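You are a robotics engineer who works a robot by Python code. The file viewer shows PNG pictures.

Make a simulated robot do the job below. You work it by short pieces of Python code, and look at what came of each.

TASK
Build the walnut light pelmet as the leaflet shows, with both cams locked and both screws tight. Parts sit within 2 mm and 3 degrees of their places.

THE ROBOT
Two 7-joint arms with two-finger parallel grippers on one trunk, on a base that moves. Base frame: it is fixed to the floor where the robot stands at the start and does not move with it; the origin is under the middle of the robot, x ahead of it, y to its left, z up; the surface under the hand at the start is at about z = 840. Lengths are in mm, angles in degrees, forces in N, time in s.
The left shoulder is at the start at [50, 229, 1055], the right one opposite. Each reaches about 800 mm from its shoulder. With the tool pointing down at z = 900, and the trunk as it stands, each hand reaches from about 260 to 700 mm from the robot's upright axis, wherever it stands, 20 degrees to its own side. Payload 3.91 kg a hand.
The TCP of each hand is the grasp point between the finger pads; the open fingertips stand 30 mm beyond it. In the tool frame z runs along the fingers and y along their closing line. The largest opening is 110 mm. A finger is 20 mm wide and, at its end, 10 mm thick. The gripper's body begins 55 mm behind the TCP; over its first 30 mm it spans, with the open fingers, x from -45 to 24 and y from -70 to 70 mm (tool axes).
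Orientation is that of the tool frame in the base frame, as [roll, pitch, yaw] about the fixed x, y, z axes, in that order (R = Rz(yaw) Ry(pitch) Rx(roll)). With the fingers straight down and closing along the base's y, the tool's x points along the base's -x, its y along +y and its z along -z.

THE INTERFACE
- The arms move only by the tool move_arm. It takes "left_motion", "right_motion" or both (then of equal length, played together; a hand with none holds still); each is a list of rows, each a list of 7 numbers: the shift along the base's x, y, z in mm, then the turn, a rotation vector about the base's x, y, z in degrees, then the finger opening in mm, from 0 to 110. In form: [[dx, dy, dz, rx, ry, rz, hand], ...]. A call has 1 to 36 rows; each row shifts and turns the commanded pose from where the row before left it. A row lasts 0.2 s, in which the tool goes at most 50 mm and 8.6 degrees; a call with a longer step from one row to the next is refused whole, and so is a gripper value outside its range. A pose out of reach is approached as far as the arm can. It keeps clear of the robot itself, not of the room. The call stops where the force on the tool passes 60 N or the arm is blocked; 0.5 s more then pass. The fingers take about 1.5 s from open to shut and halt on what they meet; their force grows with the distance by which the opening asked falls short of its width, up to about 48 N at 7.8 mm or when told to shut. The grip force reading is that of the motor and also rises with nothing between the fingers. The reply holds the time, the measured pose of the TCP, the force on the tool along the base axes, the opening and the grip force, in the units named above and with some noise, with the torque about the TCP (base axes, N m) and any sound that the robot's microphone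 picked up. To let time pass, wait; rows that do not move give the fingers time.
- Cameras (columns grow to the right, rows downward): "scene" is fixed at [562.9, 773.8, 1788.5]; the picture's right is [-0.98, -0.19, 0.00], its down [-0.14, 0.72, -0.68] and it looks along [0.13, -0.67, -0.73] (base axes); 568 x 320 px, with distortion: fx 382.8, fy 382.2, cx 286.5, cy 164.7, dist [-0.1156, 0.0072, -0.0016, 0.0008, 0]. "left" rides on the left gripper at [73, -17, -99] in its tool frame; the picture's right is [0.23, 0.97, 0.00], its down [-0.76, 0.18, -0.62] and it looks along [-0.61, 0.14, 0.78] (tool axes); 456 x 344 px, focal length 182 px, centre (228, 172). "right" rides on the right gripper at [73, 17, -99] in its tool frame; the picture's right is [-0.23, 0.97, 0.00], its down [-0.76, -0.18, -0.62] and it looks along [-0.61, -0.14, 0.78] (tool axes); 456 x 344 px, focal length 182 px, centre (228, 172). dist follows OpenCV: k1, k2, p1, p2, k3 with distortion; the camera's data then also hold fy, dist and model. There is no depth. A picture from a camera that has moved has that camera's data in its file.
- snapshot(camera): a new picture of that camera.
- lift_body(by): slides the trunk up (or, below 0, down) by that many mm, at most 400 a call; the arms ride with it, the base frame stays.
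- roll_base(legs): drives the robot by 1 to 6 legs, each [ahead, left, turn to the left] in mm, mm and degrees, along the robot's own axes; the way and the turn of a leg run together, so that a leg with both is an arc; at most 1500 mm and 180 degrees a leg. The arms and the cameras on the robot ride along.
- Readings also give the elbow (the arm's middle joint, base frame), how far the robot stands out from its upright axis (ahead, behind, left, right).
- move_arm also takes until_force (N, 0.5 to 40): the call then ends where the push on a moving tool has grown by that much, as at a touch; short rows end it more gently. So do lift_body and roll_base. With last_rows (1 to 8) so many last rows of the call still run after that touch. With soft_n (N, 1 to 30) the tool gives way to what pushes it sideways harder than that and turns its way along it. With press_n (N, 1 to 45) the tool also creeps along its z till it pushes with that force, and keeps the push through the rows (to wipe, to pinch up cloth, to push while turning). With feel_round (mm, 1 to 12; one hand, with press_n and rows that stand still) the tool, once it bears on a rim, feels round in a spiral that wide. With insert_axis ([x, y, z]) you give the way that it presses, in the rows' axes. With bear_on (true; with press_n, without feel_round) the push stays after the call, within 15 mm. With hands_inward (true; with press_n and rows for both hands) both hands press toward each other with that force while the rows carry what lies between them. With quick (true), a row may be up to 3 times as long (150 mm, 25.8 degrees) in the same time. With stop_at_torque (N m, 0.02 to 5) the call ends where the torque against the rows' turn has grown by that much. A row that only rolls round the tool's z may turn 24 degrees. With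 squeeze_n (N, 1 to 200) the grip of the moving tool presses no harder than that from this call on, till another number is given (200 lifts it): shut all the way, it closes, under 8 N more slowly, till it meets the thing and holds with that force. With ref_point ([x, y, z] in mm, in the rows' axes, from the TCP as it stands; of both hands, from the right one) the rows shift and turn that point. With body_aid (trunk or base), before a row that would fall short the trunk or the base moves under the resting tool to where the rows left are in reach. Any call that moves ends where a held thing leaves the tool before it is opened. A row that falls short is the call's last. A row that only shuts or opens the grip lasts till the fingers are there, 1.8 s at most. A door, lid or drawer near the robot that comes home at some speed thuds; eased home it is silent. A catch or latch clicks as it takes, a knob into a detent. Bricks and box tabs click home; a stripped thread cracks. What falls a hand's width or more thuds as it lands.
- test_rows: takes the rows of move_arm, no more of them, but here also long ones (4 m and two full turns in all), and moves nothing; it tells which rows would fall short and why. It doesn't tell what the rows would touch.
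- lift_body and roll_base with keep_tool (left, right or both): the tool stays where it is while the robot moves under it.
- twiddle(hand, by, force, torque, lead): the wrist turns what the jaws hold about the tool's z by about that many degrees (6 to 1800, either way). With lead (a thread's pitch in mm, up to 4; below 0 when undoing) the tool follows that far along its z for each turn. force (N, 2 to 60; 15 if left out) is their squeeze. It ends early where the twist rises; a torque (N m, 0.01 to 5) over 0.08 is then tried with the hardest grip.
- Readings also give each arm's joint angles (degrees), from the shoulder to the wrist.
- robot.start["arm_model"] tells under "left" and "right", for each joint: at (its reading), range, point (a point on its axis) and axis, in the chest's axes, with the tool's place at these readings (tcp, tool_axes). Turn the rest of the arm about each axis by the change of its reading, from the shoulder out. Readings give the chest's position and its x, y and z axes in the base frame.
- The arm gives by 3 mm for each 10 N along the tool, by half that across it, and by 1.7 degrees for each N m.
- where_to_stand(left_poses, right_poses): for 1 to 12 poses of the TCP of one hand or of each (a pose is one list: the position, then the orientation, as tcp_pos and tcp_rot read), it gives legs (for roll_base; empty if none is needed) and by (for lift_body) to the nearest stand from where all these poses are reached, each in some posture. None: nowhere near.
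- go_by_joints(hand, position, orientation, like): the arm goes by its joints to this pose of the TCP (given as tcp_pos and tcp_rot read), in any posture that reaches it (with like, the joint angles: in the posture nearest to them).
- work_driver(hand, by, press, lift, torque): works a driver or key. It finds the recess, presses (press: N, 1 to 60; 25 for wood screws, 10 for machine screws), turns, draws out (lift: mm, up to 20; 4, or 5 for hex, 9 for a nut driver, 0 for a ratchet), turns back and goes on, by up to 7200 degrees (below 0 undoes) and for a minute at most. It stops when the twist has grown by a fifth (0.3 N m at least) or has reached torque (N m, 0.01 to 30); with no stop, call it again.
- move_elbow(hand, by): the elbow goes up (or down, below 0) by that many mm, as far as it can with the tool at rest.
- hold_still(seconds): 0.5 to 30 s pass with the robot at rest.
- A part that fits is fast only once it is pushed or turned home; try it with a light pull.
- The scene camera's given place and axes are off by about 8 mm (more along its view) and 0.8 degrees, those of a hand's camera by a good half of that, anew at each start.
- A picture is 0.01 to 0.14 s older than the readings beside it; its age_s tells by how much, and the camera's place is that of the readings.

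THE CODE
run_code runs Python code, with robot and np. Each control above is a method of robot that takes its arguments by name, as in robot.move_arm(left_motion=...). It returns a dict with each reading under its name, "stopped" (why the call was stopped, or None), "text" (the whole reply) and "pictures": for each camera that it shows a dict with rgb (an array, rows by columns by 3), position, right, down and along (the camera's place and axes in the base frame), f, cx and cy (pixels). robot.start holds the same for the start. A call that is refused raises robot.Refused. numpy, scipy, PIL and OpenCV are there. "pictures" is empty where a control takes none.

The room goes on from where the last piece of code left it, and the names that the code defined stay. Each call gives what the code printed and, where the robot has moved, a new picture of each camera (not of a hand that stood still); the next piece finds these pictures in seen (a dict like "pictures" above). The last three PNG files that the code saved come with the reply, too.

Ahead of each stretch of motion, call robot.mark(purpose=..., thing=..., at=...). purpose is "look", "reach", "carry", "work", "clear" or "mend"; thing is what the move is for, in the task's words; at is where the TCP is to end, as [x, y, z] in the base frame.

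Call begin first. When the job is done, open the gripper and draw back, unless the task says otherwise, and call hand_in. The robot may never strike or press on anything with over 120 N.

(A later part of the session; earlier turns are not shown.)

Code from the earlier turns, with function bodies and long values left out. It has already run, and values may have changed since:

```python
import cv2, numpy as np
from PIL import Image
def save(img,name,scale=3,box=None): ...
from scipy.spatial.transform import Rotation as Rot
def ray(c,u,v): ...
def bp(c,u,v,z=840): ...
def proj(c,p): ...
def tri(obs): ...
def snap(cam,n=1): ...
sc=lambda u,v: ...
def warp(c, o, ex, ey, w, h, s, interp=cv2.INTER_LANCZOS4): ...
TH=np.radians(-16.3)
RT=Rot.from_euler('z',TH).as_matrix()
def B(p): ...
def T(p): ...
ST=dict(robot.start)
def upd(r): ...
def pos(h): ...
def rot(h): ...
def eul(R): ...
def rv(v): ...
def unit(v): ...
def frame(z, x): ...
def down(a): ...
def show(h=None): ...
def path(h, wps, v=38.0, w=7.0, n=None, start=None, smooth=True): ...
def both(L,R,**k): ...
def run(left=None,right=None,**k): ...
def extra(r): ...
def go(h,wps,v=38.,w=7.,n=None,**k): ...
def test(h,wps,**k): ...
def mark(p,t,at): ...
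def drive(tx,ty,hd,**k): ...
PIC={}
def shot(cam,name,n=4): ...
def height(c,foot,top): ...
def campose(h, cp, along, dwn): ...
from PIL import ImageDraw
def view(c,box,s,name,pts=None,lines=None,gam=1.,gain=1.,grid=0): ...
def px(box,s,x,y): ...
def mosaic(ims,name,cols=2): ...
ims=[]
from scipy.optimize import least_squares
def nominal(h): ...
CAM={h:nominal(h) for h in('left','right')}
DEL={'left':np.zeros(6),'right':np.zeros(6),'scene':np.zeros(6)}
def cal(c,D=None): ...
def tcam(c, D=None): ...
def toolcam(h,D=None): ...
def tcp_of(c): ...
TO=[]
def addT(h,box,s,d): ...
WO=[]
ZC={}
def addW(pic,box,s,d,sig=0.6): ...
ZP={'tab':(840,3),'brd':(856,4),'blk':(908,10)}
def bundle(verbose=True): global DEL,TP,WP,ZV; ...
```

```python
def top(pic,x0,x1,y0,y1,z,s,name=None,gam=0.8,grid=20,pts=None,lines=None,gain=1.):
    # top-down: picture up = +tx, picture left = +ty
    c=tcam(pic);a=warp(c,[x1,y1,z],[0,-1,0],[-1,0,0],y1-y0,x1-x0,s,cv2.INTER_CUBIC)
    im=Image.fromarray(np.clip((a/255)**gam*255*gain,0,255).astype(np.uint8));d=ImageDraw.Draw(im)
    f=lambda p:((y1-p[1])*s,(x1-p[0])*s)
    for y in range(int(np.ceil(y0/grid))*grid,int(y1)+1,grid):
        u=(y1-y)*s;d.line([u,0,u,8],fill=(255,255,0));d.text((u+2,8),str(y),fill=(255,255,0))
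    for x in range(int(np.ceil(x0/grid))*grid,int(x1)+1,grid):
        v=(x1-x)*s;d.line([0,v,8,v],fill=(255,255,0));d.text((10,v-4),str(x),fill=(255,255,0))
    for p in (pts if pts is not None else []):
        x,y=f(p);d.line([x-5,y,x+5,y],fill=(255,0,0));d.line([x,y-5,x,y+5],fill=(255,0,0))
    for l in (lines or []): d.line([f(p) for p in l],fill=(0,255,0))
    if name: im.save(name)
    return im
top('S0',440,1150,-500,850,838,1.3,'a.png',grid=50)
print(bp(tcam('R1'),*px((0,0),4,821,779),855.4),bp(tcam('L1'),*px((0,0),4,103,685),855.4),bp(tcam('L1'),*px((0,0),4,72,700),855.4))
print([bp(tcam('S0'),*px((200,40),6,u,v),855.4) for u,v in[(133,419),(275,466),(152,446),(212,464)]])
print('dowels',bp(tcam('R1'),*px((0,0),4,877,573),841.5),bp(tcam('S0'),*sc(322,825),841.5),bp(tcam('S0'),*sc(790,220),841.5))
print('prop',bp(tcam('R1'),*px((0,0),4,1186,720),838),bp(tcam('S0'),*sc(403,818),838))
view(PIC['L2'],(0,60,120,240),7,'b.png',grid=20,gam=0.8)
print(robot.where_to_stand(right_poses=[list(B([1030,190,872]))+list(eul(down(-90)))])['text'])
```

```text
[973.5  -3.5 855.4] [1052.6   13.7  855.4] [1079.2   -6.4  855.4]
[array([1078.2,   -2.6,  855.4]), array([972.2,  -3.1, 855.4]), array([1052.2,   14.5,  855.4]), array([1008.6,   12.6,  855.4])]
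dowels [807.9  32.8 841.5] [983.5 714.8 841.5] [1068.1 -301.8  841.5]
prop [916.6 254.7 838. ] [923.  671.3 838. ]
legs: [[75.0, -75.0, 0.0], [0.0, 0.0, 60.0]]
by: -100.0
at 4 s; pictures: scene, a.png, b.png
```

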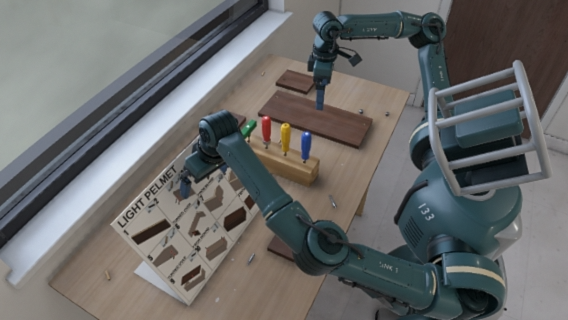

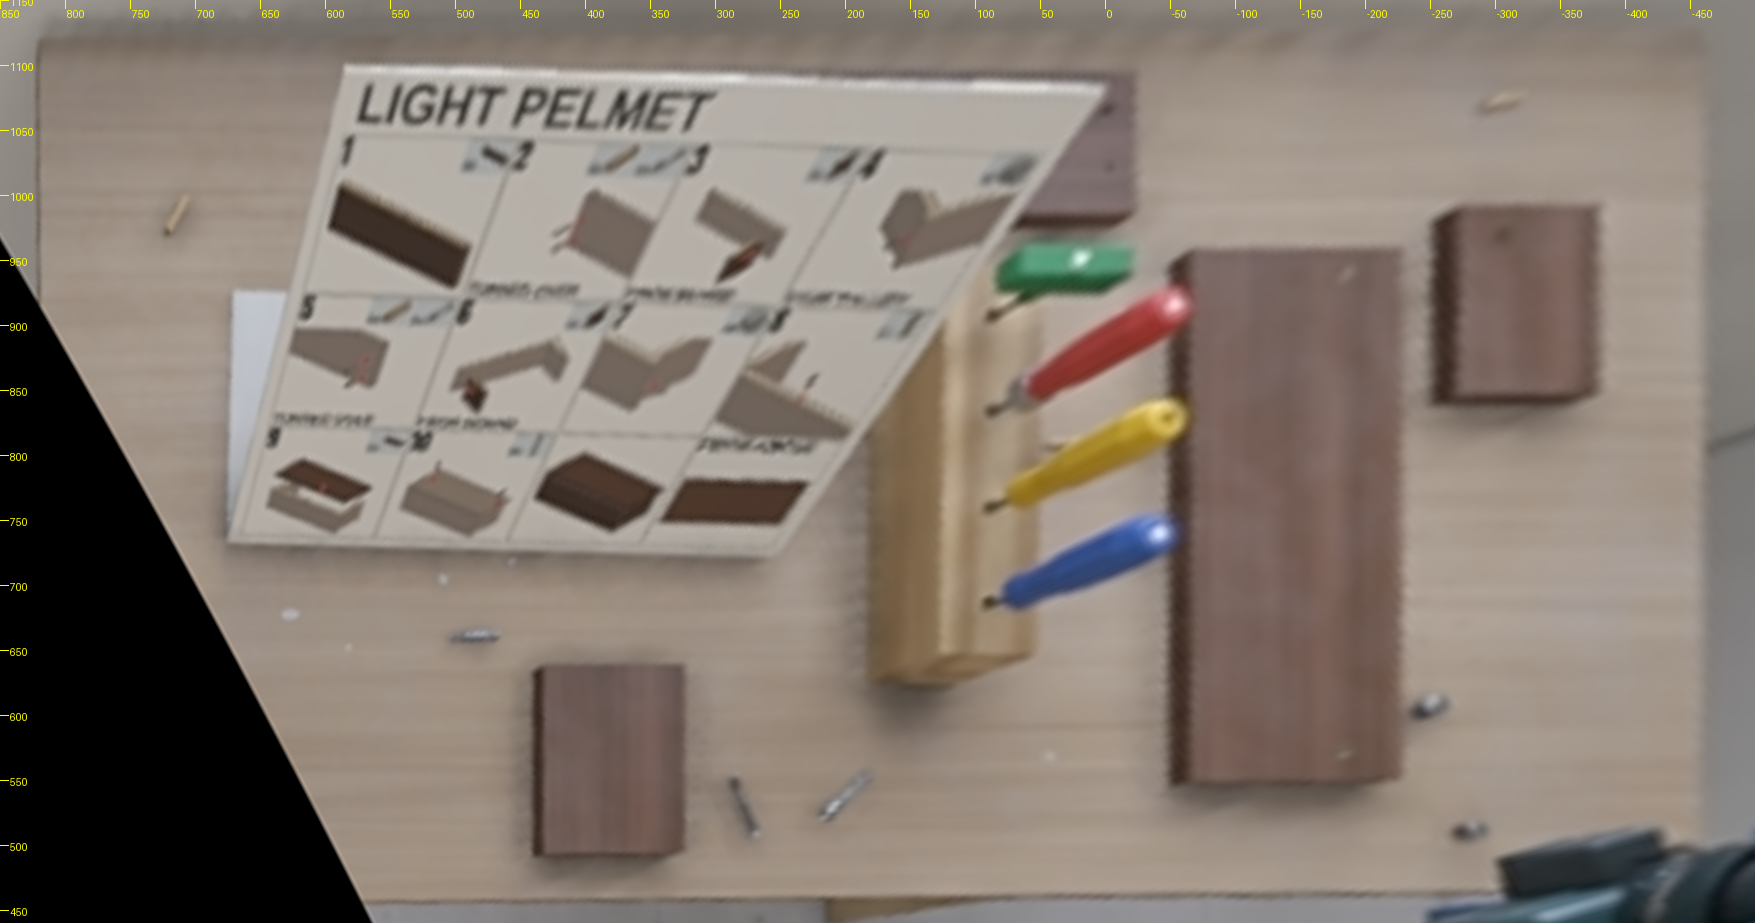

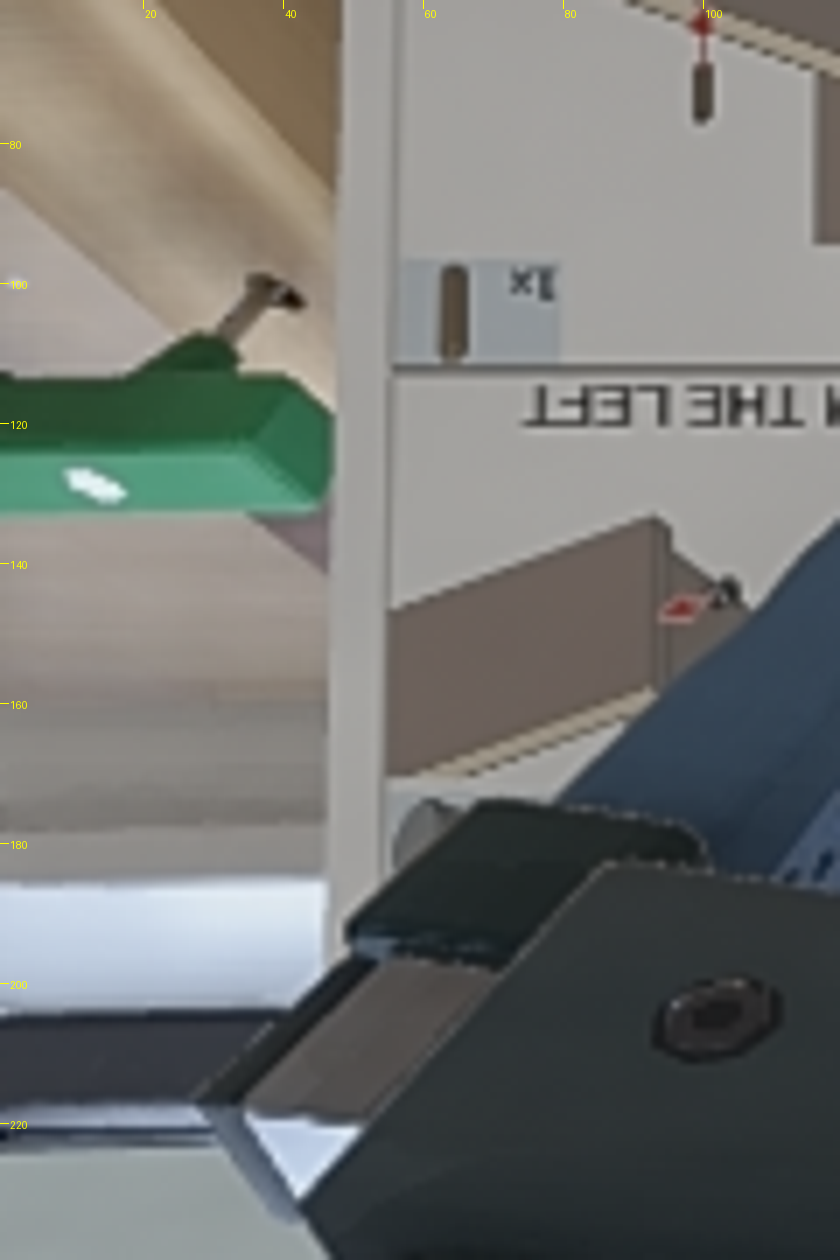

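```python
def linefit(obs):
    # line parallel to ty : returns (tx,z)
    A=[];b=[]
    for pic,uv in obs:
        o,d=ray(tcam(pic),*uv);n=unit([d[2],-d[0]]);A.append(n);b.append(n@o[[0,2]])
    return np.linalg.lstsq(np.array(A),np.array(b),rcond=None)[0],np.array(A)@np.linalg.lstsq(np.array(A),np.array(b),rcond=None)[0]-b
print('sill top front',linefit([('S0',sc(878,39)),('S0',sc(45,850)),('L2',(20,185.2)),('L0',sc(2,712))]))
print('table back',bp(tcam('L2'),20,158,837.5),bp(tcam('S0'),*sc(146,852),837.5))
print('sill lower',[bp(tcam('L2'),20,178,z) for z in(900,920,940)])
for nm,a,b,c_ in[('yellow',(1207,663),(24,481),(857,374)),('blue',(1310,452),(8,270),(920,400))]:
    print(nm,tri([(tcam('R1'),*px((0,0),4,*a)),(tcam('L1'),*px((0,0),4,*b)),(tcam('S0'),*sc(*c_))]))
print('red',tri([(tcam('L1'),*px((0,0),4,41,635)),(tcam('S0'),*sc(798,353))]))
print('green',tri([(tcam('L1'),*px((0,0),4,182,667)),(tcam('S0'),*sc(745,379)),(tcam('L2'),*px((0,60),7,94,484))]))
AM=robot.start['arm_model']
def fk(h,q):
    m=AM[h];R=np.eye(3);t=np.zeros(3);pts=[]
    for i in range(7):
        p=R@np.array(m['point'][i])+t;a=R@unit(m['axis'][i]);pts.append(p)
        Q=rv(a*(q[i]-m['at'][i]));R=Q@R;t=Q@(t-p)+p
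    return R@np.array(m['tcp'])+t,R@np.array(m['tool_axes']).T,np.array(pts)
def chest(st=None):
    if st is None:
        x,y,hd=ST['robot x, y, heading'];p=T([x,y,0]);st=(p[0],p[1],hd-np.degrees(TH),ST['chest position'][2])
    return np.array([st[0],st[1],st[3]]),rv([0,0,st[2]])
def ik(h,p,R,q0=None,st=None,w=0.02):
    c,Rc=chest(st);pt=Rc.T@(np.array(p)-c);Rt=Rc.T@RT.T@R
    q0=np.array(ST[h+'_joint angles'] if q0 is None else q0,float);rg=np.array(AM[h]['range'])
    def f(q):
        a,b,_=fk(h,q);return np.r_[a-pt,Rot.from_matrix(b@Rt.T).as_rotvec(degrees=True)*3,(q-q0)*w]
    s=least_squares(f,np.clip(q0,rg[:,0]+.1,rg[:,1]-.1),bounds=(rg[:,0],rg[:,1]))
    pts=fk(h,s.x)[2]@Rc.T+c
    return s.x,round(float(np.linalg.norm(f(s.x)[:6])),1),pts[3],pts[5]
for h in('left','right'):
    a,b,pts=fk(h,ST[h+'_joint angles']);c,Rc=chest();print(h,Rc@a+c,T(pos(h)),Rc@pts[3]+c,T(ST[h+'_elbow']))
print('dowel L',ik('left',[808,25,868],down(-90),st=(280,20,0,1130)))
for st in[(280,60,50,1130),(290,40,40,1130),(290,20,30,1130),(290,0,45,1130)]:
    print(st,ik('right',[1025,180,870],down(90),st=st))
for pic,uv in[('L0',sc(1185,458)),('L0',sc(1272,716)),('L1',px((0,0),4,1603,484)),('L1',px((0,0),4,1775,620))]: print('leg',bp(tcam(pic),*uv,0))
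print('wall R',bp(tcam('R0'),*sc(150,424),0),bp(tcam('R0'),*sc(2,190),0))
print('feet',[bp(tcam('L0'),*sc(u,v),20) for u,v in[(360,35),(357,92),(868,350),(846,378)]])
```

```text
sill top front (array([1132.8,  922.1]), array([ 2.9, -2.3, -2.5,  1.9]))
table back [1110.9 -169.7  837.5] [1116.9  819.8  837.5]
sill lower [array([1124.4, -147. ,  900. ]), array([1090.7, -102.1,  920. ]), array([1056.9,  -57.2,  940. ])]
yellow (array([ 724.1,  147.2, 1034.7]), [np.float64(0.7), np.float64(0.8), np.float64(1.0)])
blue (array([ 653.5,  153. , 1034.6]), [np.float64(1.0), np.float64(0.9), np.float64(0.6)])
red (array([ 790.8,  146. , 1036.8]), [np.float64(0.0), np.float64(0.0)])
green (array([860.4, 144.9, 973.2]), [np.float64(1.0), np.float64(1.0), np.float64(1.3)])
left [ 773.8  463.1 1103. ] [ 773.9  461.8 1104. ] [ 442.5  553.3 1170.1] [ 442.9  554.  1170.6]
right [ 655.5   50.9 1127.9] [ 654.    49.4 1128.5] [ 436.3 -148.4 1268.5] [ 436.8 -147.  1269.6]
dowel L (array([ 83.8,   7.6, -94. ,  66.2, -93.7,  83.1, -30.9]), 0.0, array([ 637.9,  270.1, 1095.2]), array([ 808.,   25., 1058.]))
(280, 60, 50, 1130) (array([-66. , 147. ,   3.9,  56.1, -20.1,  51.4, -57.8]), 22.2, array([ 774.3,   32. , 1217.9]), array([ 998.6,  164.4, 1067.5]))
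(290, 40, 40, 1130) (array([-66. , 147. ,  25.9,  65.4, -45.4,  45.1, -42.2]), 65.6, array([ 770.2,  -66.9, 1221.3]), array([ 960.3,  117.3, 1078.6]))
(290, 20, 30, 1130) (array([-66. , 147. ,  38.1,  75.4, -59.6,  36.7, -33.9]), 131.0, array([ 743.6, -165.6, 1224.2]), array([ 913.7,   43.2, 1090.4]))
(290, 0, 45, 1130) (array([-66. , 147. ,  22.6,  63. , -41.5,  45.7, -41.8]), 60.8, array([ 778.1,  -65.5, 1220.7]), array([ 965.7,  120.9, 1077.5]))
leg [ 338.2 1711.1    0. ]
leg [ 911.6 3305.3    0. ]
leg [ 340.  1709.3    0. ]
leg [ 333.5 2322.6    0. ]
wall R [ 1167.8 -1511.8     0. ] [  650.8 -1508.7     0. ]
feet [array([ 529.6, -387.7,   20. ]), array([ 612.3, -379.1,   20. ]), array([527.9, 736.1,  20. ]), array([607.3, 736.4,  20. ])]
at 4 s; pictures: none, as the robot has not moved
```

```python
qn=[110,10,-100,45,-70,90,0]
for st in[(280,60,50,1130),(290,40,40,1130),(290,20,30,1130),(290,100,60,1130),(290,100,45,1100)]:
    print(st,ik('right',[1025,180,870],down(90),q0=qn,st=st))
print('flipped')
for st in[(290,200,70,1055),(290,150,75,1055),(290,200,60,1055)]:
    print(st,ik('right',[1025,180,870],down(90),st=st))
print('place')
for st in[(280,60,50,1130),(150,60,40,1130),(100,0,20,1130)]:
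    print(st,ik('right',[650,30,870],down(0),q0=qn,st=st))
print('horizontal')
Hf=frame([1,0,0],[0,0,1])
for st in[(0,-30,0,1055),(0,-100,20,1055),(50,-150,45,1055),(-30,-100,10,1055)]:
    print(st,ik('left',[455,30,880],Hf,q0=[20,30,-30,100,0,0,0],st=st))
    print('   driver',ik('left',[310,30,880],Hf,q0=[20,30,-30,100,0,0,0],st=st))
    print('   vert R',ik('right',[480,30,990],down(-90),q0=qn,st=st))
```

```text
(280, 60, 50, 1130) (array([  88.9,   45.2, -108.1,   39.1,  -75.6,   77.6,  -47.6]), 0.0, array([ 794.8,   -4.2, 1119.4]), array([1025.,  180., 1060.]))
(290, 40, 40, 1130) (array([  84.3,   16.3, -105. ,    7.6,  -74.4,   80.6,  -59. ]), 7.3, array([ 750. ,   37.9, 1094.8]), array([1015.4,  175. , 1060.5]))
(290, 20, 30, 1130) (array([  84.4,    3.6, -104.3,    7.5,  -76.8,   72.9,  -56.1]), 39.9, array([ 715.1,    1. , 1094.7]), array([ 973.8,  150.4, 1060.4]))
(290, 100, 60, 1130) (array([  96.4,   73.6, -113.6,   64.2,  -80.5,   75.1,  -41.1]), 0.0, array([ 819. ,  -26.3, 1133.7]), array([1025.,  180., 1060.]))
(290, 100, 45, 1100) (array([  93.4,   45.6, -108.7,   45.9,  -76.8,   80.1,  -46.2]), 0.0, array([ 797.5,  -10.9, 1107.2]), array([1025.,  180., 1060.]))
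flipped
(290, 200, 70, 1055) (array([-14.9, 128.7, -55.2,  76.8, -16. ,  52.6, -78.7]), 0.0, array([ 778.9,  136.4, 1227.1]), array([1025.1,  180. , 1060. ]))
(290, 150, 75, 1055) (array([-14.8, 129.2, -58.1,  76.9, -13. ,  52.1, -77.1]), 0.0, array([ 781.4,  129. , 1228.8]), array([1025.,  180., 1060.]))
(290, 200, 60, 1055) (array([-24.6, 124.7, -25.8,  73. , -35. ,  58.8, -64. ]), 0.0, array([ 781.7,   74.1, 1201.5]), array([1025.1,  180. , 1060. ]))
place
(280, 60, 50, 1130) (array([  83.9,   92.3, -105. ,  144. , -101.6,   78.8,  102.4]), 22.8, array([ 729.5, -243.7, 1124.1]), array([ 679.7,   44.4, 1053.9]))
(150, 60, 40, 1130) (array([  98.8,   77.1, -113.7,  119.6,  -95.9,   75.9,   82.8]), 0.0, array([ 593.9, -255.7, 1135.3]), array([ 650.,   30., 1060.]))
(100, 0, 20, 1130) (array([  97.8,   28.9, -115.3,   81.9,  -79.6,   69.9,   69.6]), 0.0, array([ 533. , -228.5, 1159.7]), array([ 650.,   30., 1060.]))
horizontal
(0, -30, 0, 1055) (array([  23.9,   23. ,  -63.5,  123.4,  -50.6,  -75.3, -111. ]), 0.0, array([176.7, 303.5, 791.4]), array([265.,  30., 880.]))
   driver (array([ -16.3,   15.4,  -60.1,  138.6,  -81.4,  -61.6, -121.2]), 0.0, array([-25.5, 264.7, 761. ]), array([120.,  30., 880.]))
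   vert R (array([ 126.8,   -6.6, -123.4,   66.2,  -40.2,   77.6,  145.5]), 0.0, array([ 301.5, -206.8, 1229.7]), array([ 480. ,   30.1, 1180. ]))
(0, -100, 20, 1055) (array([  38.1,   20.9,  -73.8,  115.6,  -39.4,  -62.6, -105. ]), 0.0, array([112.9, 283.6, 825.3]), array([265.,  30., 880.]))
   driver (array([   8.1,   27.7,  -69.5,  138.6,  -57.6,  -61.8, -117.4]), 0.0, array([-31.2, 268.1, 775.6]), array([120.,  30., 880.]))
   vert R (array([ 135.7,    2.7, -138.4,   78.1,  -31.4,   70. ,  152.9]), 0.0, array([ 339.5, -221.4, 1266.5]), array([ 480. ,   30.1, 1180. ]))
(50, -150, 45, 1055) (array([ 49.4,  12.2, -86.9, 109.7, -33.4, -49.2, -99.3]), 0.0, array([ 56.3, 245.1, 855.8]), array([265.,  30., 880.]))
   driver (array([  27.7,   30.8,  -82.7,  136.4,  -43. ,  -50. , -111.6]), 0.0, array([-84.1, 240. , 811.5]), array([120.,  30., 880.]))
   vert R (array([ 148.8,   24.4, -147. ,  103.3,  -38. ,   65.9,  172. ]), 7.2, array([ 446. , -244.7, 1291.7]), array([ 486. ,   32.1, 1181.2]))
(-30, -100, 10, 1055) (array([  35.1,   27.9,  -67.1,  117.5,  -39.9,  -64.8, -104. ]), 0.0, array([123.4, 290.2, 828.2]), array([265.,  30., 880.]))
   driver (array([   4.3,   30.5,  -62.2,  139.8,  -59.5,  -65.1, -115.4]), 0.0, array([-15.5, 279.3, 780.4]), array([120.,  30., 880.]))
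   vert R (array([ 120. ,   -5.8, -120.4,   55. ,  -46.5,   83.7,  149.9]), 0.0, array([ 317.2, -222.1, 1199.4]), array([ 480. ,   30.1, 1180. ]))
at 4 s; pictures: none, as the robot has not moved
```

```python
def rel(p,R,st):
    # pose (table p, base R) wanted at stance st -> same robot-relative pose at present stance
    c1,R1=chest(st);c0,R0=chest();Q=R0@R1.T
    return c0+Q@(np.array(p,float)-c1), RT@Q@RT.T@R
stA=(280,20,0,1155)
p,R=rel([800,-5,1130],down(-90),stA);print(p)
mark('reach','dowel',[800,-5,1130])
go('left',[(p,R,40)])
upd(robot.lift_body(by=100))
drive(*stA[:3]);show()
shot('left','L3');shot('right','R2');shot('scene','S2')
view(PIC['L3'],(0,0,456,230),4,'l.png');view(PIC['R2'],(0,0,456,230),4,'r.png')
```

```text
[ 690.2  356.1 1028.8]
  >> left joints allow a turn about the tool's z of: [140.0, -210.0]
left T [ 795.4   -7.9 1129.3] z [-0.003, 0.002, -1.0] x [0.002, -1.0, -0.002] op 40.6 gf 0.0 F [0.5 0.4 0.1] M [-0.01, 0.02, 0.02]
    j [106.1, -0.2, -83.3, 54.8, -80.2, 104.8, -32.4] elbow [ 625.2  226.9 1242.3]
right T [ 674.  -292.1 1229.5] z [0.0, 0.002, -1.0] x [-1.0, 0.005, 0.0] op 109.9 gf 0.1 F [-0.1 -0.3  0.1] M [-0.03, 0.02, -0.02]
    j [-17.3, 135.7, 37.2, 93.4, -45.7, 97.1, -151.5] elbow [ 411.1 -416.4 1368.3]
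base T [275.7  20.1] hd -0.1 chest z 1152.1 t 13.5 stopped None
at 14 s; pictures: scene, right, left, l.png, r.png
```

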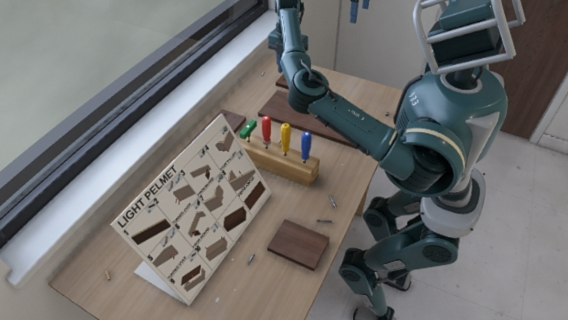

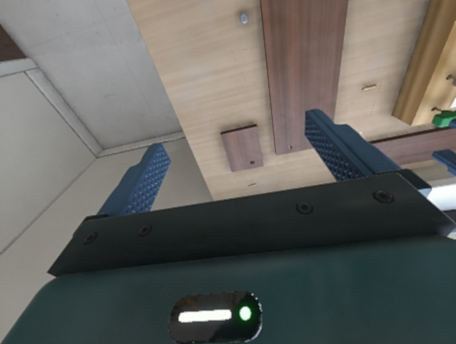

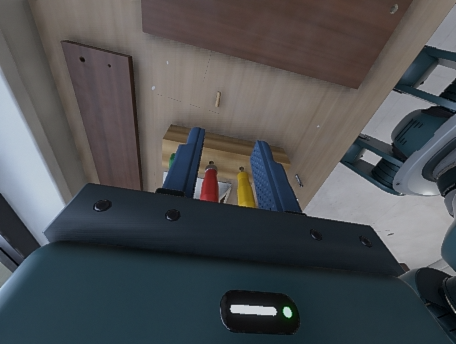

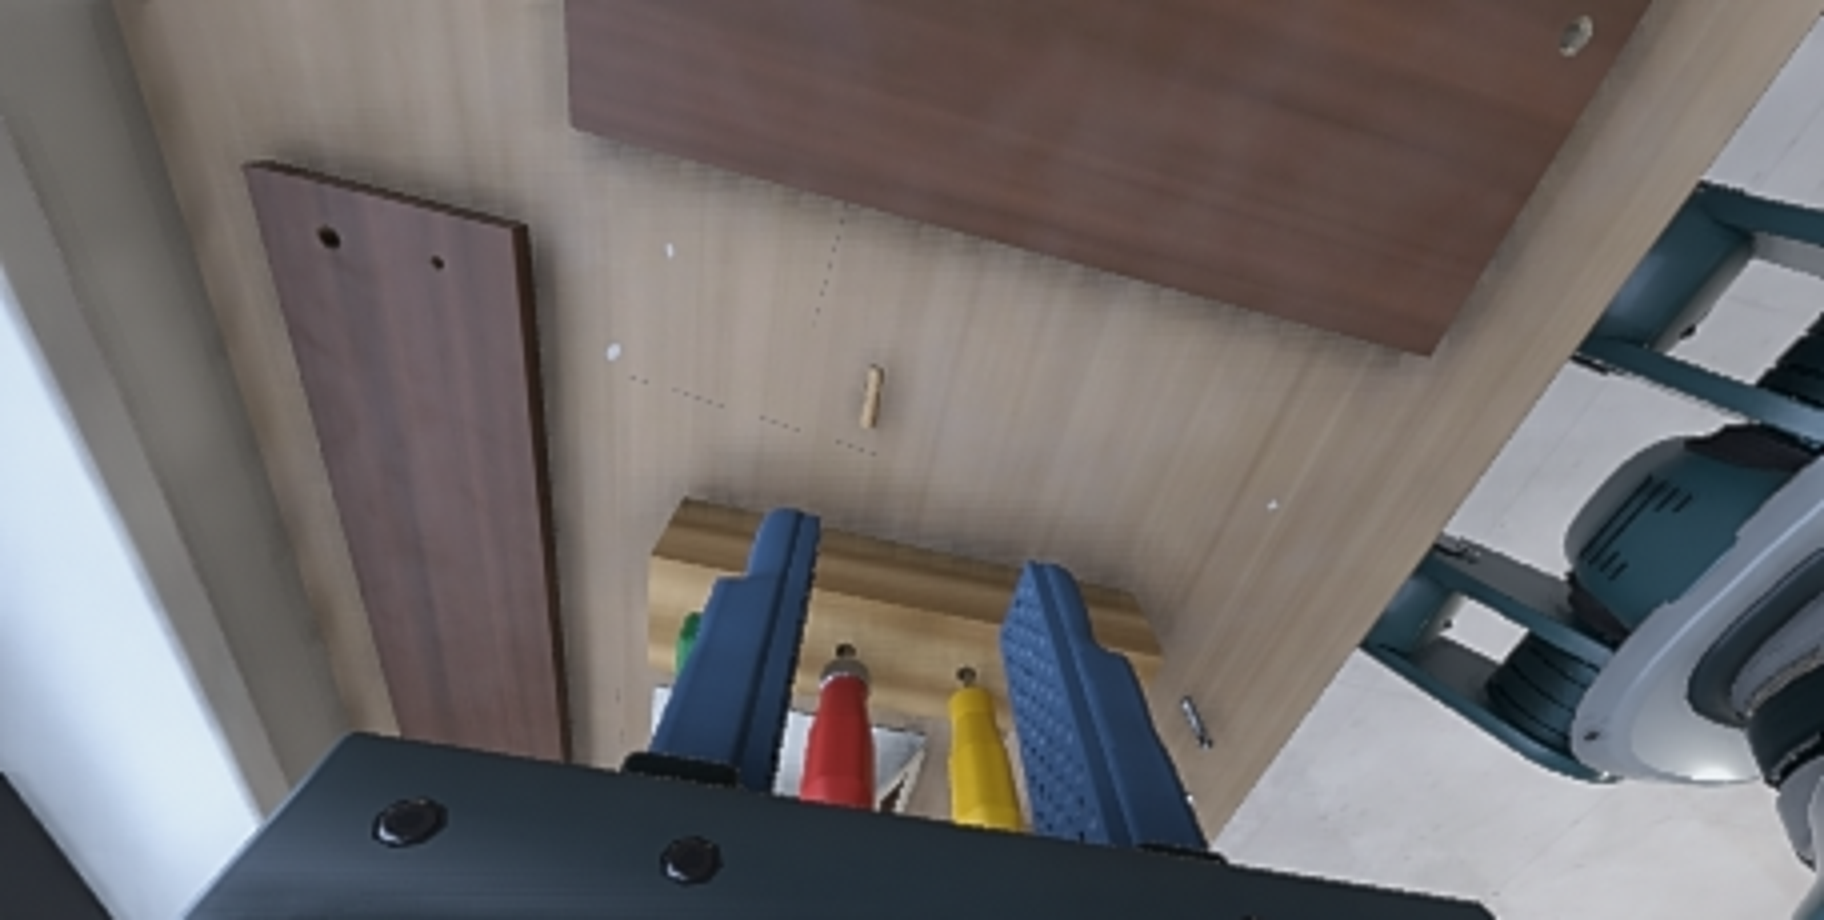

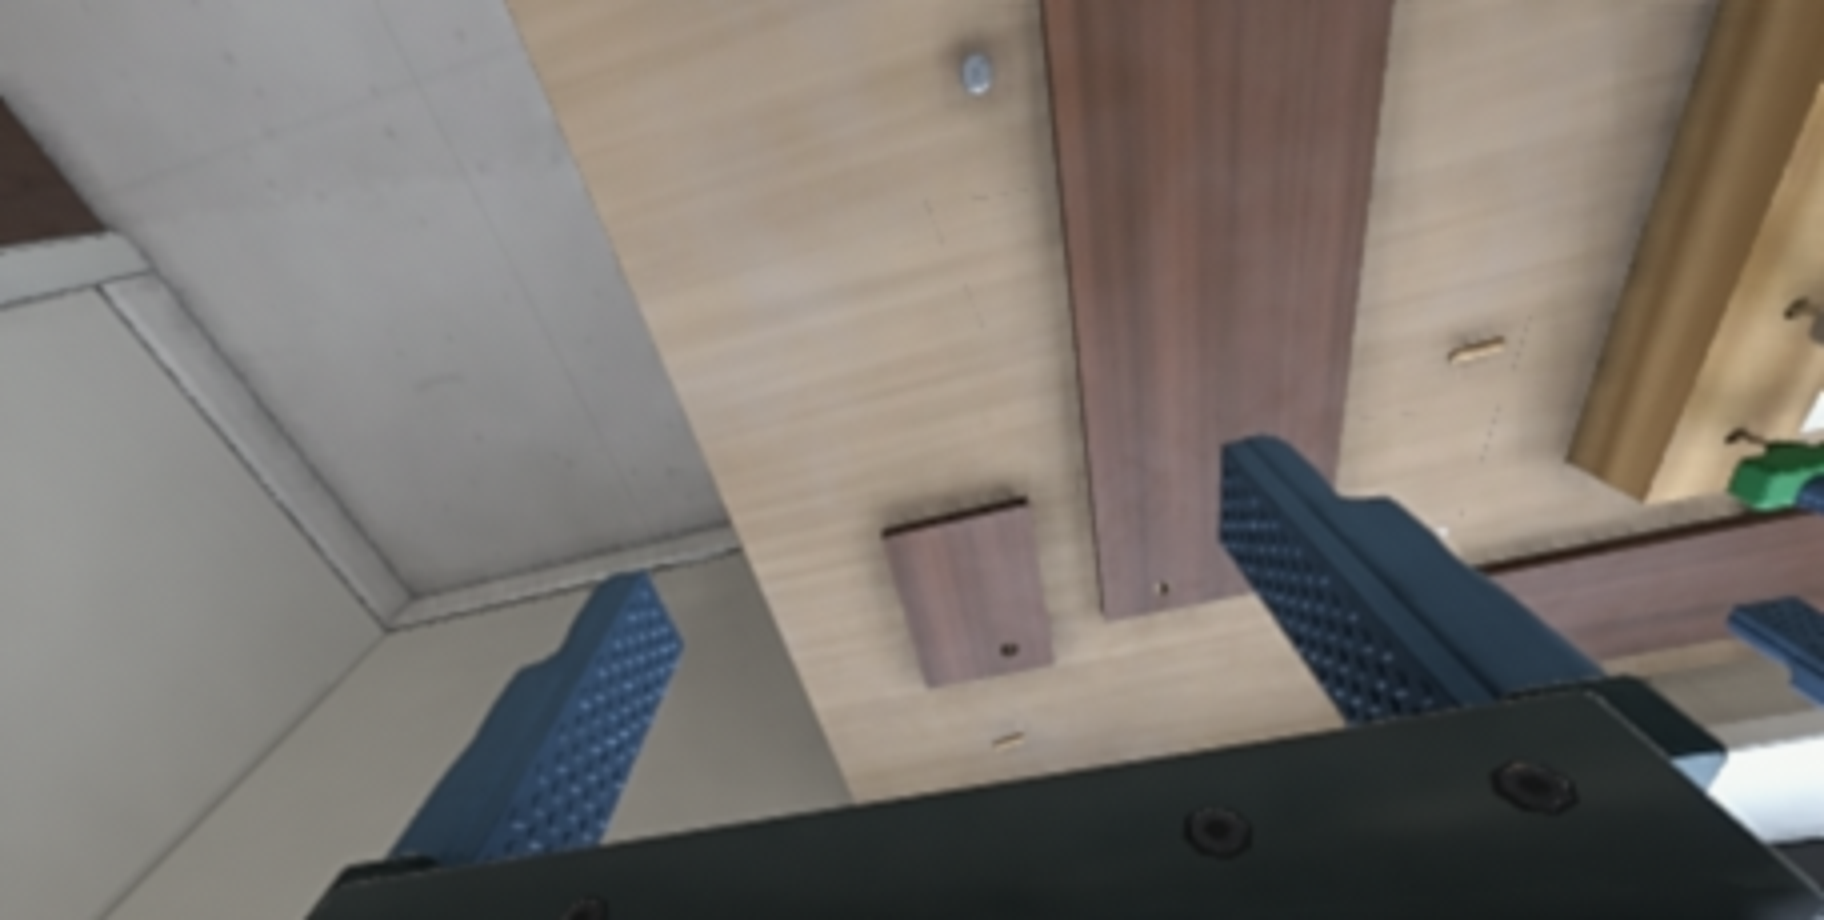

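```python
def blob(pic,uv,r=4,sign=1,it=3):
    g=np.asarray((PIC[pic] if isinstance(pic,str) else pic)['rgb'],float).mean(2)*sign;u,v=uv
    for i in range(it):
        u0,v0=int(round(u)),int(round(v));R=int(r+2)
        yy,xx=np.mgrid[v0-R:v0+R+1,u0-R:u0+R+1];yy=np.clip(yy,0,g.shape[0]-1);xx=np.clip(xx,0,g.shape[1]-1);p=g[yy,xx];d=np.hypot(xx-u,yy-v)
        bg=np.median(p[(d>r)&(d<=r+2)]);w=np.clip(p-bg,0,None)*(d<=r);w=np.clip(w-0.25*w.max(),0,0.5*w.max())
        u,v=(w*xx).sum()/w.sum(),(w*yy).sum()/w.sum()
    return (u,v)
def addB(pic,box,s,d,r=4,sign=1,sig=0.3):
    for k,v in d.items():
        q=blob(pic,px(box,s,*v),r,sign);WO[:]=[o for o in WO if not(o[0]==pic and o[1]==k)];WO.append((pic,k,q,sig))
addB('L3',(0,0),4,{'sp1':(1273,505),'sp6':(670,250),'sp7':(613,352)},3)
addB('R1',(0,0),4,{'sp1':(913,48),'sp6':(812,697),'sp7':(885,728),'sp2':(1765,445),'sp3':(1655,464)},3)
addB('L1',(0,0),4,{'sp2':(972,593),'sp3':(893,574),'sp4':(1108,581),'sp5':(1135,635)},3)
addB('L3',(0,0),4,{'fA':(329,237),'fB':(437,262)},4,-1)
addB('L1',(0,0),4,{'fA':(103,685)},3,-1)
addB('R1',(0,0),4,{'smh':(418,746)},3,-1);addB('R2',(0,0),4,{'smh':(1009,650)},3,-1)
addW('L3',(0,0),4,{'topfl':(571,125),'topnl':(1431,356),'toph':(1575,35),'hY':(966,675),'fnr':(514,235),'ffr':(245,167),'blkR':(1163,657)})
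addW('R2',(0,0),4,{'topfr':(1105,619),'smnr':(885,538),'smnl':(1027,502),'smfr':(927,688),'smfl':(1053,665)})
addW('R1',(0,0),4,{'fnr':(821,779)})
for k in('sp6','sp7'): ZC[k]='tab'
for k in('fA','fB','smh','fnr','ffr'): ZC[k]='brd'
bundle()
print({k:WP[k] for k in('fA','fB','fnr','ffr','smh','sp1')})
top('L3',780,840,0,70,ZV['tab']+4,10,'a.png',grid=10)
mark('reach','dowel',[808,25,868])
go('left',[([808,20,960],down(-90),30)]);show('left')
```

```text
left [-2.22, 1.25, -0.72, 0.43, 0.61, 0.36] sd [0.22, 0.36, 1.04, 0.1, 0.05, 0.06]
right [-2.36, 3.83, 4.96, -0.32, -0.12, -0.11] sd [0.19, 0.36, 1.0, 0.1, 0.06, 0.05]
scene [1.86, -0.45, 13.57, -0.05, -0.43, 0.57] sd [4.74, 4.25, 3.89, 0.19, 0.22, 0.2]
finger [9.56, 30.01, 0.56] {'tab': np.float64(839.0), 'brd': np.float64(856.6), 'blk': np.float64(907.7)} {'s1': array([ 23. ,  25.3, -63.1]), 's2': array([ 23. ,  46.1, -63.1]), 'c1': array([ 21.3,  56.1, -53.6]), 'c2': array([ 23.1,  54.2, -73.7]), 'led': array([ 24.2,   6.6, -87.1])}
[('R1', 'blkR', [1.2, 0.4]), ('R1', 'smnl', [-2.1, 0.3]), ('R0', 'topnl', [1.3, 0.2]), ('L0', 'topnl', [-1.7, -0.6]), ('L0', 'tblL', [1.2, 0.3]), ('L0', 'sBnr', [-0.3, 1.3]), ('L0', 'sBfr', [-2.4, -0.5]), ('L0', 'blkL', [1.2, 1.4]), ('S0', 'topnl', [0.1, 1.3]), ('S0', 'sBfr', [-1.0, -0.9]), ('S0', 'sBnl', [0.2, 1.2]), ('R2', 'smnl', [2.3, 0.2])]
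{'fA': array([1046.9,   15.5,  856.6]), 'fB': array([1003.2,   14.9,  856.6]), 'fnr': array([969.5,  -3.6, 856.6]), 'ffr': array([1074.2,   -3.6,  856.6]), 'smh': array([ 953.7, -284.3,  856.6]), 'sp1': array([568.1,  40.8, 839.1])}
  >> left joints allow a turn about the tool's z of: [140.0, -200.0]
left T [809.5  19.2 959.2] z [-0.002, 0.0, -1.0] x [0.0, -1.0, 0.0] op 30.1 gf 0.1 F [ 0.8 -0.3 -0.1] M [0.02, 0.02, 0.0]
    j [90.3, 7.4, -91.2, 66.0, -89.2, 89.2, -31.0] elbow [ 635.8  264.3 1155.1]
base T [275.8  19.8] hd -0.1 chest z 1152.1 t 15.5 stopped None
at 16 s; pictures: scene, left, a.png
```

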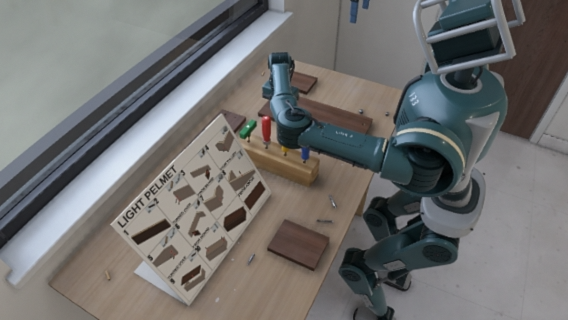

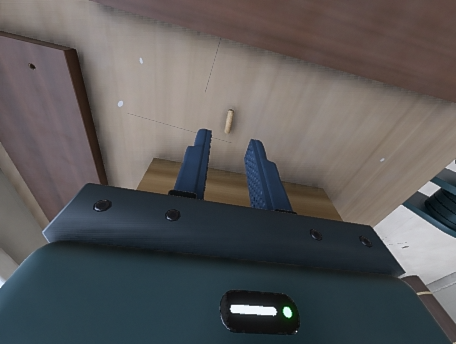

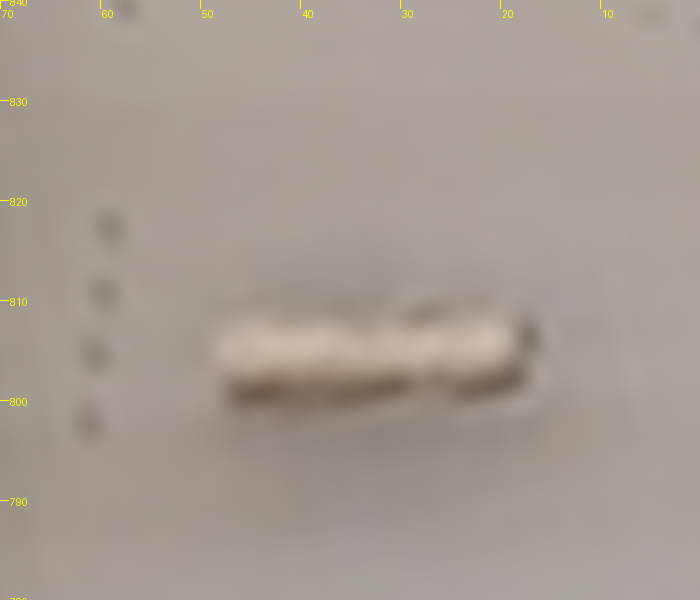

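```python
shot('left','L4',6)
def auto(pic,names,r,sign,sig=0.3):
    for k in names:
        q0=proj(tcam(pic),WP[k]);q=blob(pic,q0,r,sign);print(k,np.round(np.array(q)-q0,2).tolist())
        WO[:]=[o for o in WO if not(o[0]==pic and o[1]==k)];WO.append((pic,k,q,sig))
auto('L4',['sp1','sp6','sp7'],4,1);auto('L4',['fB'],5,-1)
bundle()
a=top('L4',780,830,0,70,ZV['tab']+4,12,None,grid=10)
b=view(PIC['L4'],(185,115,275,180),9,None,gam=0.6,lines=[proj(toolcam('left'),[[10,sg*15,-10],[10,sg*15,30],[-10,sg*15,30],[-10,sg*15,-10]]) for sg in(-1,1)])
mosaic([a,b],'a.png')
p,R=tcp_of('L4');print(T(p),T(pos('left')),np.round(RT.T@R,4).tolist())
```

```text
sp1 [-1.86, -0.13]
sp6 [-1.84, 0.18]
sp7 [-2.06, -0.2]
fB [-1.92, 0.05]
left [-2.08, 1.07, -0.56, 0.39, 0.58, 0.32] sd [0.21, 0.33, 0.92, 0.07, 0.05, 0.05]
right [-2.5, 3.54, 5.12, -0.45, -0.07, -0.13] sd [0.17, 0.33, 0.89, 0.08, 0.05, 0.05]
scene [1.96, -0.45, 12.88, -0.05, -0.46, 0.54] sd [4.74, 4.25, 3.81, 0.19, 0.22, 0.2]
finger [9.55, 29.99, 0.47] {'tab': np.float64(838.5), 'brd': np.float64(857.1), 'blk': np.float64(907.8)} {'s1': array([ 23.3,  25.1, -63.1]), 's2': array([ 23.3,  45.8, -63.1]), 'c1': array([ 21.6,  55.8, -53.6]), 'c2': array([ 23.4,  53.9, -73.6]), 'led': array([ 24.6,   6.5, -87. ])}
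[('R1', 'blkR', [1.2, 0.3]), ('R1', 'smnl', [-2.2, 0.3]), ('R0', 'topnl', [1.3, 0.2]), ('L0', 'topnl', [-1.8, -0.5]), ('L0', 'tblL', [1.2, 0.3]), ('L0', 'sBnr', [-0.3, 1.5]), ('L0', 'sBfr', [-2.5, -0.4]), ('L0', 'blkL', [1.1, 1.5]), ('S0', 'topnl', [0.1, 1.2]), ('S0', 'sBfr', [-1.0, -1.0]), ('S0', 'sBnl', [0.2, 1.1]), ('R2', 'smnl', [2.4, 0.1])]
[811.5  18.1 959.1] [809.5  19.2 959.2] [[-0.0008, -1.0, -0.0017], [-1.0, 0.0008, -0.0009], [0.0009, 0.0017, -1.0]]
at 16 s; pictures: a.png
```

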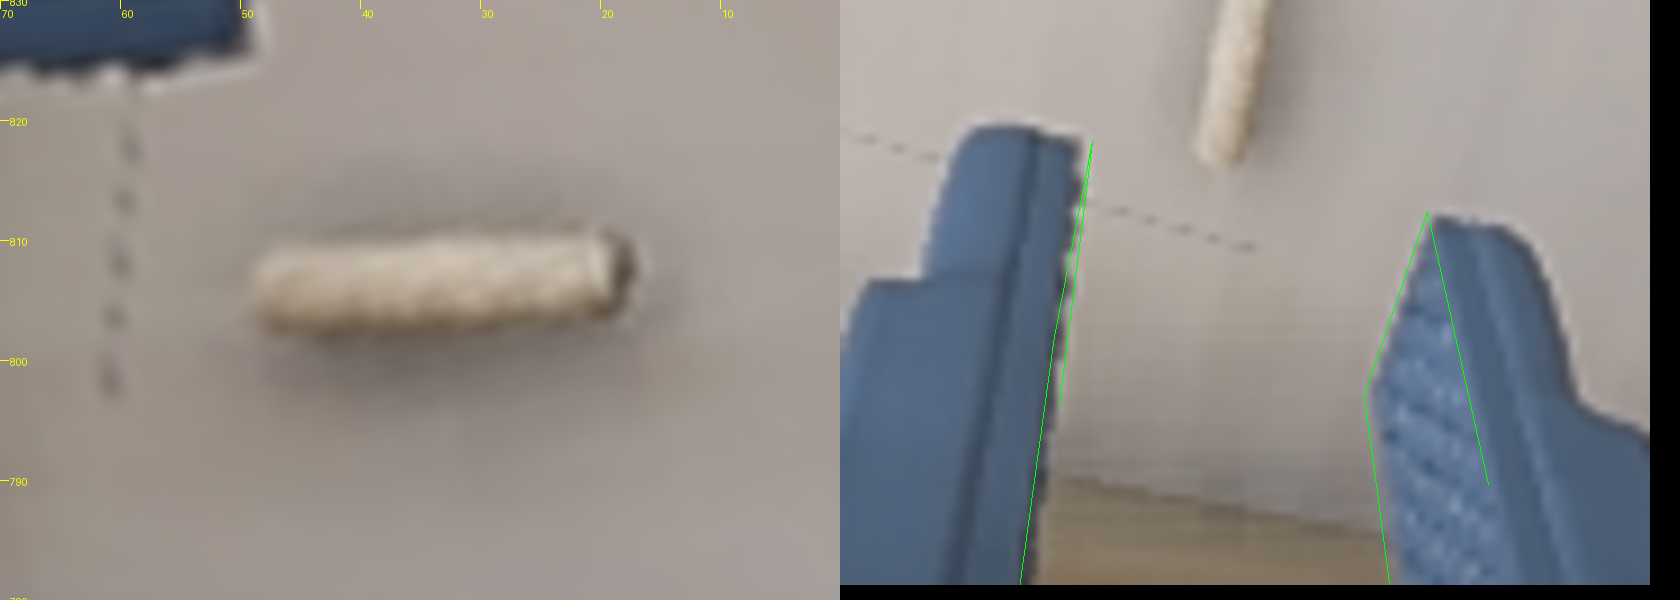

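```python
A=[];Bq=[];U=[]
for i in range(5):
    r=upd(robot.hold_still(seconds=0.5));c=shot('left','tmp',1);p,R=tcp_of(c)
    A.append(T(pos('left')));Bq.append(T(p));U.append(blob(c,proj(tcam('L4'),WP['fB']),5,-1))
    print(A[-1],Bq[-1],np.round(U[-1],2).tolist(),ST['left_tcp_rot'],eul(R).round(2).tolist(),ST['robot x, y, heading'],ST['chest position'],ST['left_joint angles'])
print(np.mean(A,0),np.mean(Bq,0),ST['t'])
```

```text
[809.5  19.1 959.7] [811.5  17.9 959.4] [32.31, 65.99] [179.9, 0.0, -106.3] [179.92, -0.07, -106.35] [270.3, -58.4, -16.4] [271.3, -60.1, 1152.1] [90.4, 7.4, -91.1, 66.0, -89.2, 89.3, -31.0]
[809.7  19.2 960. ] [811.5  17.8 959.5] [32.55, 66.27] [179.9, -0.1, -106.3] [179.93, -0.07, -106.36] [270.3, -58.4, -16.4] [271.3, -60.1, 1152.1] [90.4, 7.4, -91.1, 66.0, -89.2, 89.3, -31.0]
[809.7  19.2 959.9] [811.5  17.8 959.5] [32.42, 66.21] [179.9, -0.1, -106.3] [179.92, -0.07, -106.35] [270.3, -58.4, -16.4] [271.3, -60.1, 1152.1] [90.4, 7.4, -91.1, 66.0, -89.2, 89.3, -31.0]
[809.7  19.2 959.9] [811.5  17.9 959.5] [32.34, 66.17] [179.9, -0.1, -106.3] [179.92, -0.07, -106.35] [270.3, -58.4, -16.4] [271.3, -60.1, 1152.1] [90.4, 7.4, -91.1, 66.0, -89.1, 89.3, -31.0]
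[809.7  19.3 959.9] [811.5  17.9 959.5] [32.36, 66.12] [179.9, -0.1, -106.3] [179.92, -0.07, -106.35] [270.3, -58.4, -16.4] [271.3, -60.1, 1152.1] [90.4, 7.4, -91.1, 66.0, -89.2, 89.3, -31.0]
[809.7  19.2 959.9] [811.5  17.9 959.5] 18.1
at 18 s; pictures: scene
```

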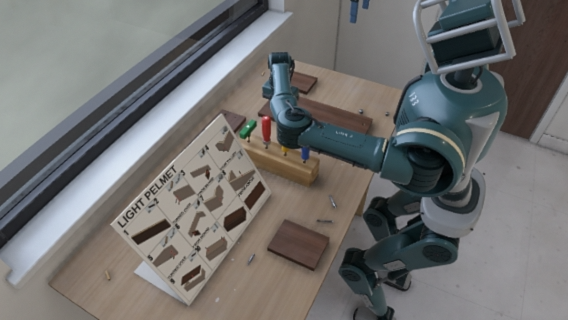

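```python
RD={'L0':T([414.8,37.6,1160.3]),'R0':T([400.4,-307.5,1129.2]),'L1':[570.8,385.6,1159.8],'R1':[653.9,49.2,1128.4],'L2':[773.9,461.8,1104.0],'L3':[795.4,-7.9,1129.3],'R2':[674,-292.1,1229.5],'L4':[809.6,19.2,959.6]}
for k,v in RD.items():
    p,R=tcp_of(k);PIC[k]['pos0']=PIC[k]['position'].copy();PIC[k]['dr']=B(v)-p;print(k,np.array(v)-T(p),'tool',R.T@(B(v)-p))
def cost():
    e=[]
    for p,k,uv,s in WO:
        if s<0.4: e.append((p,proj(tcam(p),WP[k])-uv))
    return {p:np.mean([b for a,b in e if a==p],0).round(2).tolist() for p in {a for a,b in e}},np.sqrt(np.mean([b**2 for a,b in e]))
for w in(0,0.5,1):
    for k in RD: PIC[k]['position']=PIC[k]['pos0']+w*PIC[k]['dr']
    bundle(False);print(w,cost(),ZV,DEL['left'],DEL['right'])
```

```text
L0 [-0.2  0.3  1.9] tool [ 0.1  0.3 -1.9]
R0 [0.6 0.4 0.5] tool [-0.7  0.2 -0.5]
L1 [-0.9  1.7  0.7] tool [ 0.4  1.9 -0.7]
R1 [ 0.1 -0.3 -0.4] tool [ 0.  -0.3  0.4]
L2 [1.5 0.6 0.7] tool [-1.4  1.  -0.2]
L3 [-1.   1.7 -1. ] tool [-1.7  1.   1. ]
R2 [-0.9 -0.4  0.1] tool [ 0.9 -0.4 -0.1]
L4 [-1.9  1.1  0.5] tool [-1.1  1.9 -0.5]
0 ({'L1': [0.19, 0.07], 'L3': [-0.65, -0.06], 'R1': [-0.05, -0.01], 'R2': [0.14, 0.12], 'L4': [0.48, 0.01]}, np.float64(0.32570692184808253)) {'tab': np.float64(838.4982096115558), 'brd': np.float64(857.1145115693514), 'blk': np.float64(907.8265947042729)} [-2.1  1.1 -0.6  0.4  0.6  0.3] [-2.5  3.5  5.1 -0.5 -0.1 -0.1]
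0.5 ({'L1': [0.14, 0.05], 'L3': [-0.59, -0.02], 'R1': [-0.04, -0.01], 'R2': [0.21, 0.13], 'L4': [0.4, -0.02]}, np.float64(0.2822276869360508)) {'tab': np.float64(839.0251089646822), 'brd': np.float64(857.4996728939701), 'blk': np.float64(907.9788133822154)} [-2.1  1.3 -1.2  0.4  0.6  0.3] [-2.6  3.7  4.5 -0.4 -0.  -0.1]
1 ({'L1': [0.09, 0.04], 'L3': [-0.52, 0.01], 'R1': [-0.03, -0.01], 'R2': [0.27, 0.15], 'L4': [0.33, -0.06]}, np.float64(0.2508620708672302)) {'tab': np.float64(839.6170622964366), 'brd': np.float64(857.9221562909778), 'blk': np.float64(908.1622362334241)} [-2.1  1.5 -1.8  0.5  0.6  0.3] [-2.8  3.9  3.9 -0.4  0.1 -0.1]
at 18 s; pictures: none, as the robot has not moved
```

```python
for w in(1.5,2.5):
    for k in RD: PIC[k]['position']=PIC[k]['pos0']+w*PIC[k]['dr']
    bundle(False);print(w,cost(),ZV)
for k in RD: PIC[k]['position']=PIC[k]['pos0']+PIC[k]['dr']
def shot(cam,name,n=4):
    ims=[]
    for i in range(n):
        c=robot.snapshot(camera=cam)['pictures'][cam];ims.append(c['rgb'].astype(float))
    c=dict(c);c['rgb']=np.mean(ims,0);c['cam']=cam;c['pos0']=np.array(c['position'])
    if cam!='scene':
        p,R=tcp_of(c);c['dr']=pos(cam)-p;c['position']=c['pos0']+c['dr'];c['tcp']=T(pos(cam));c['R']=RT.T@rot(cam);c['op']=ST[cam+'_opening']
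    PIC[name]=c;return c
def bundle(verbose=True,ps=0.6):
    global DEL,WP,ZV,TP,OFF,FG
    names=sorted({o[1] for o in WO});init=[]
    for k in names:
        ob=[(tcam(p),*uv) for p,n,uv,s in WO if n==k]
        init.append(bp(*ob[0],ZP[ZC[k]][0]) if k in ZC else tri(ob)[0])
    pics=sorted({o[0] for o in WO if PIC[o[0]]['cam']!='scene'})
    tn=['s1','s2','c1','c2','led'];ti=[TP[k] for k in tn];zn=list(ZP);n0=36+len(zn);n1=n0+3*len(pics)
    x0=np.r_[DEL['left'],DEL['right'],DEL['scene'],[10,30,0],np.ravel(ti),[ZP[k][0] for k in zn],np.zeros(3*len(pics)),np.ravel(init)]
    def un(x):
        D={'left':x[:6],'right':x[6:12],'scene':x[12:18]};fg=x[18:21];tp=dict(zip(tn,x[21:36].reshape(-1,3)));zv=dict(zip(zn,x[36:n0]))
        return D,fg,tp,zv,dict(zip(pics,x[n0:n1].reshape(-1,3))),dict(zip(names,x[n1:].reshape(-1,3)))
    grp={p:[o for o in WO if o[0]==p] for p in {o[0] for o in WO}}
    def res(x,lab=False):
        D,fg,tp,zv,of,wp=un(x);r=[];L=[]
        tc={h:toolcam(h,D) for h in('left','right')}
        for h,k,uv in TO:
            if k[0]=='f': p=[fg[0]*(1 if k[1]=='+' else -1),(float(k[3:])/2+fg[2])*(1 if k[2]=='+' else -1),fg[1]]
            elif k=='led': p=tp[k]
            else: p=tp[k[:2]]*[1,1 if k[2]=='+' else -1,1]
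            e=proj(tc[h],p)-uv;r+=list(e/(0.4 if k[0] in'fsl' else 1.));L.append((h,k,e))
        for p,g in grp.items():
            E=np.atleast_2d(proj(tcam(p,D),np.array([wp[o[1]] for o in g])-of.get(p,0)))-np.array([o[2] for o in g])
            r+=list((E/np.array([o[3] for o in g])[:,None]).ravel())
            if lab: L+=[(p,o[1],e) for o,e in zip(g,E)]
        for k in names:
            if k in ZC: r.append((wp[k][2]-zv[ZC[k]])/0.2)
        for k in zn: r.append((zv[k]-ZP[k][0])/ZP[k][1])
        for h in('left','right'): r+=list(D[h]/[3,3,5,.4,.4,.4])
        r+=list(D['scene']/[6,6,12,.7,.7,.7]);r+=list((fg-[10,30,0])/[.4,.4,.4]);r+=list(x[n0:n1]/ps)
        return L if lab else np.array(r)
    s=least_squares(res,x0,loss='soft_l1',f_scale=2,max_nfev=25)
    DEL,FG,TP,ZV,OFF,WP=un(s.x);sd=np.sqrt(np.diag(np.linalg.pinv(s.jac.T@s.jac)))
    if verbose:
        for i,h in enumerate(DEL): print(h,DEL[h].round(2).tolist(),'sd',sd[6*i:6*i+6].round(2).tolist())
        print('finger',FG.round(2).tolist(),{k:round(float(v),1) for k,v in ZV.items()},{k:v.round(1).tolist() for k,v in OFF.items()})
        print([(a,b,e.round(1).tolist()) for a,b,e in res(s.x,True) if np.abs(e).max()>1.3])
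WO[:]=[o for o in WO if not(o[1]=='smnl' and o[0]=='R1') and not (o[0]=='L0' and o[1] in('sBfr','topnl'))]
bundle()
top('L4',780,830,0,70,844,12,'a.png',grid=10)
```

```text
1.5 ({'L1': [0.05, 0.02], 'L3': [-0.45, 0.04], 'R1': [-0.02, -0.0], 'R2': [0.34, 0.16], 'L4': [0.26, -0.09]}, np.float64(0.23454745461170995)) {'tab': np.float64(840.2286716181181), 'brd': np.float64(858.3274503542809), 'blk': np.float64(908.3357337772475)}
2.5 ({'L1': [-0.03, -0.01], 'L3': [-0.3, 0.1], 'R1': [-0.01, 0.0], 'R2': [0.49, 0.18], 'L4': [0.12, -0.18]}, np.float64(0.25667751165708275)) {'tab': np.float64(841.3948000909722), 'brd': np.float64(859.0709586299917), 'blk': np.float64(908.6472338453441)}
left [-2.34, 1.36, -1.14, 0.47, 0.69, 0.29] sd [0.24, 0.38, 1.11, 0.11, 0.07, 0.06]
right [-2.64, 3.89, 4.53, -0.34, 0.03, -0.14] sd [0.2, 0.38, 1.07, 0.11, 0.07, 0.06]
scene [1.45, 0.39, 10.36, -0.05, -0.4, 0.45] sd [4.73, 4.27, 3.98, 0.19, 0.22, 0.2]
finger [9.58, 30.02, 0.72] {'tab': 839.0, 'brd': 857.0, 'blk': 907.4} {'L0': [-0.0, 0.3, 0.1], 'L1': [-0.2, -0.3, -0.1], 'L3': [0.8, -0.2, 0.1], 'L4': [-0.6, -0.4, -0.3], 'R0': [0.1, -0.1, -0.1], 'R1': [-0.4, 0.3, 0.2], 'R2': [0.4, 0.3, 0.2]}
[]
at 18 s; pictures: a.png
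```

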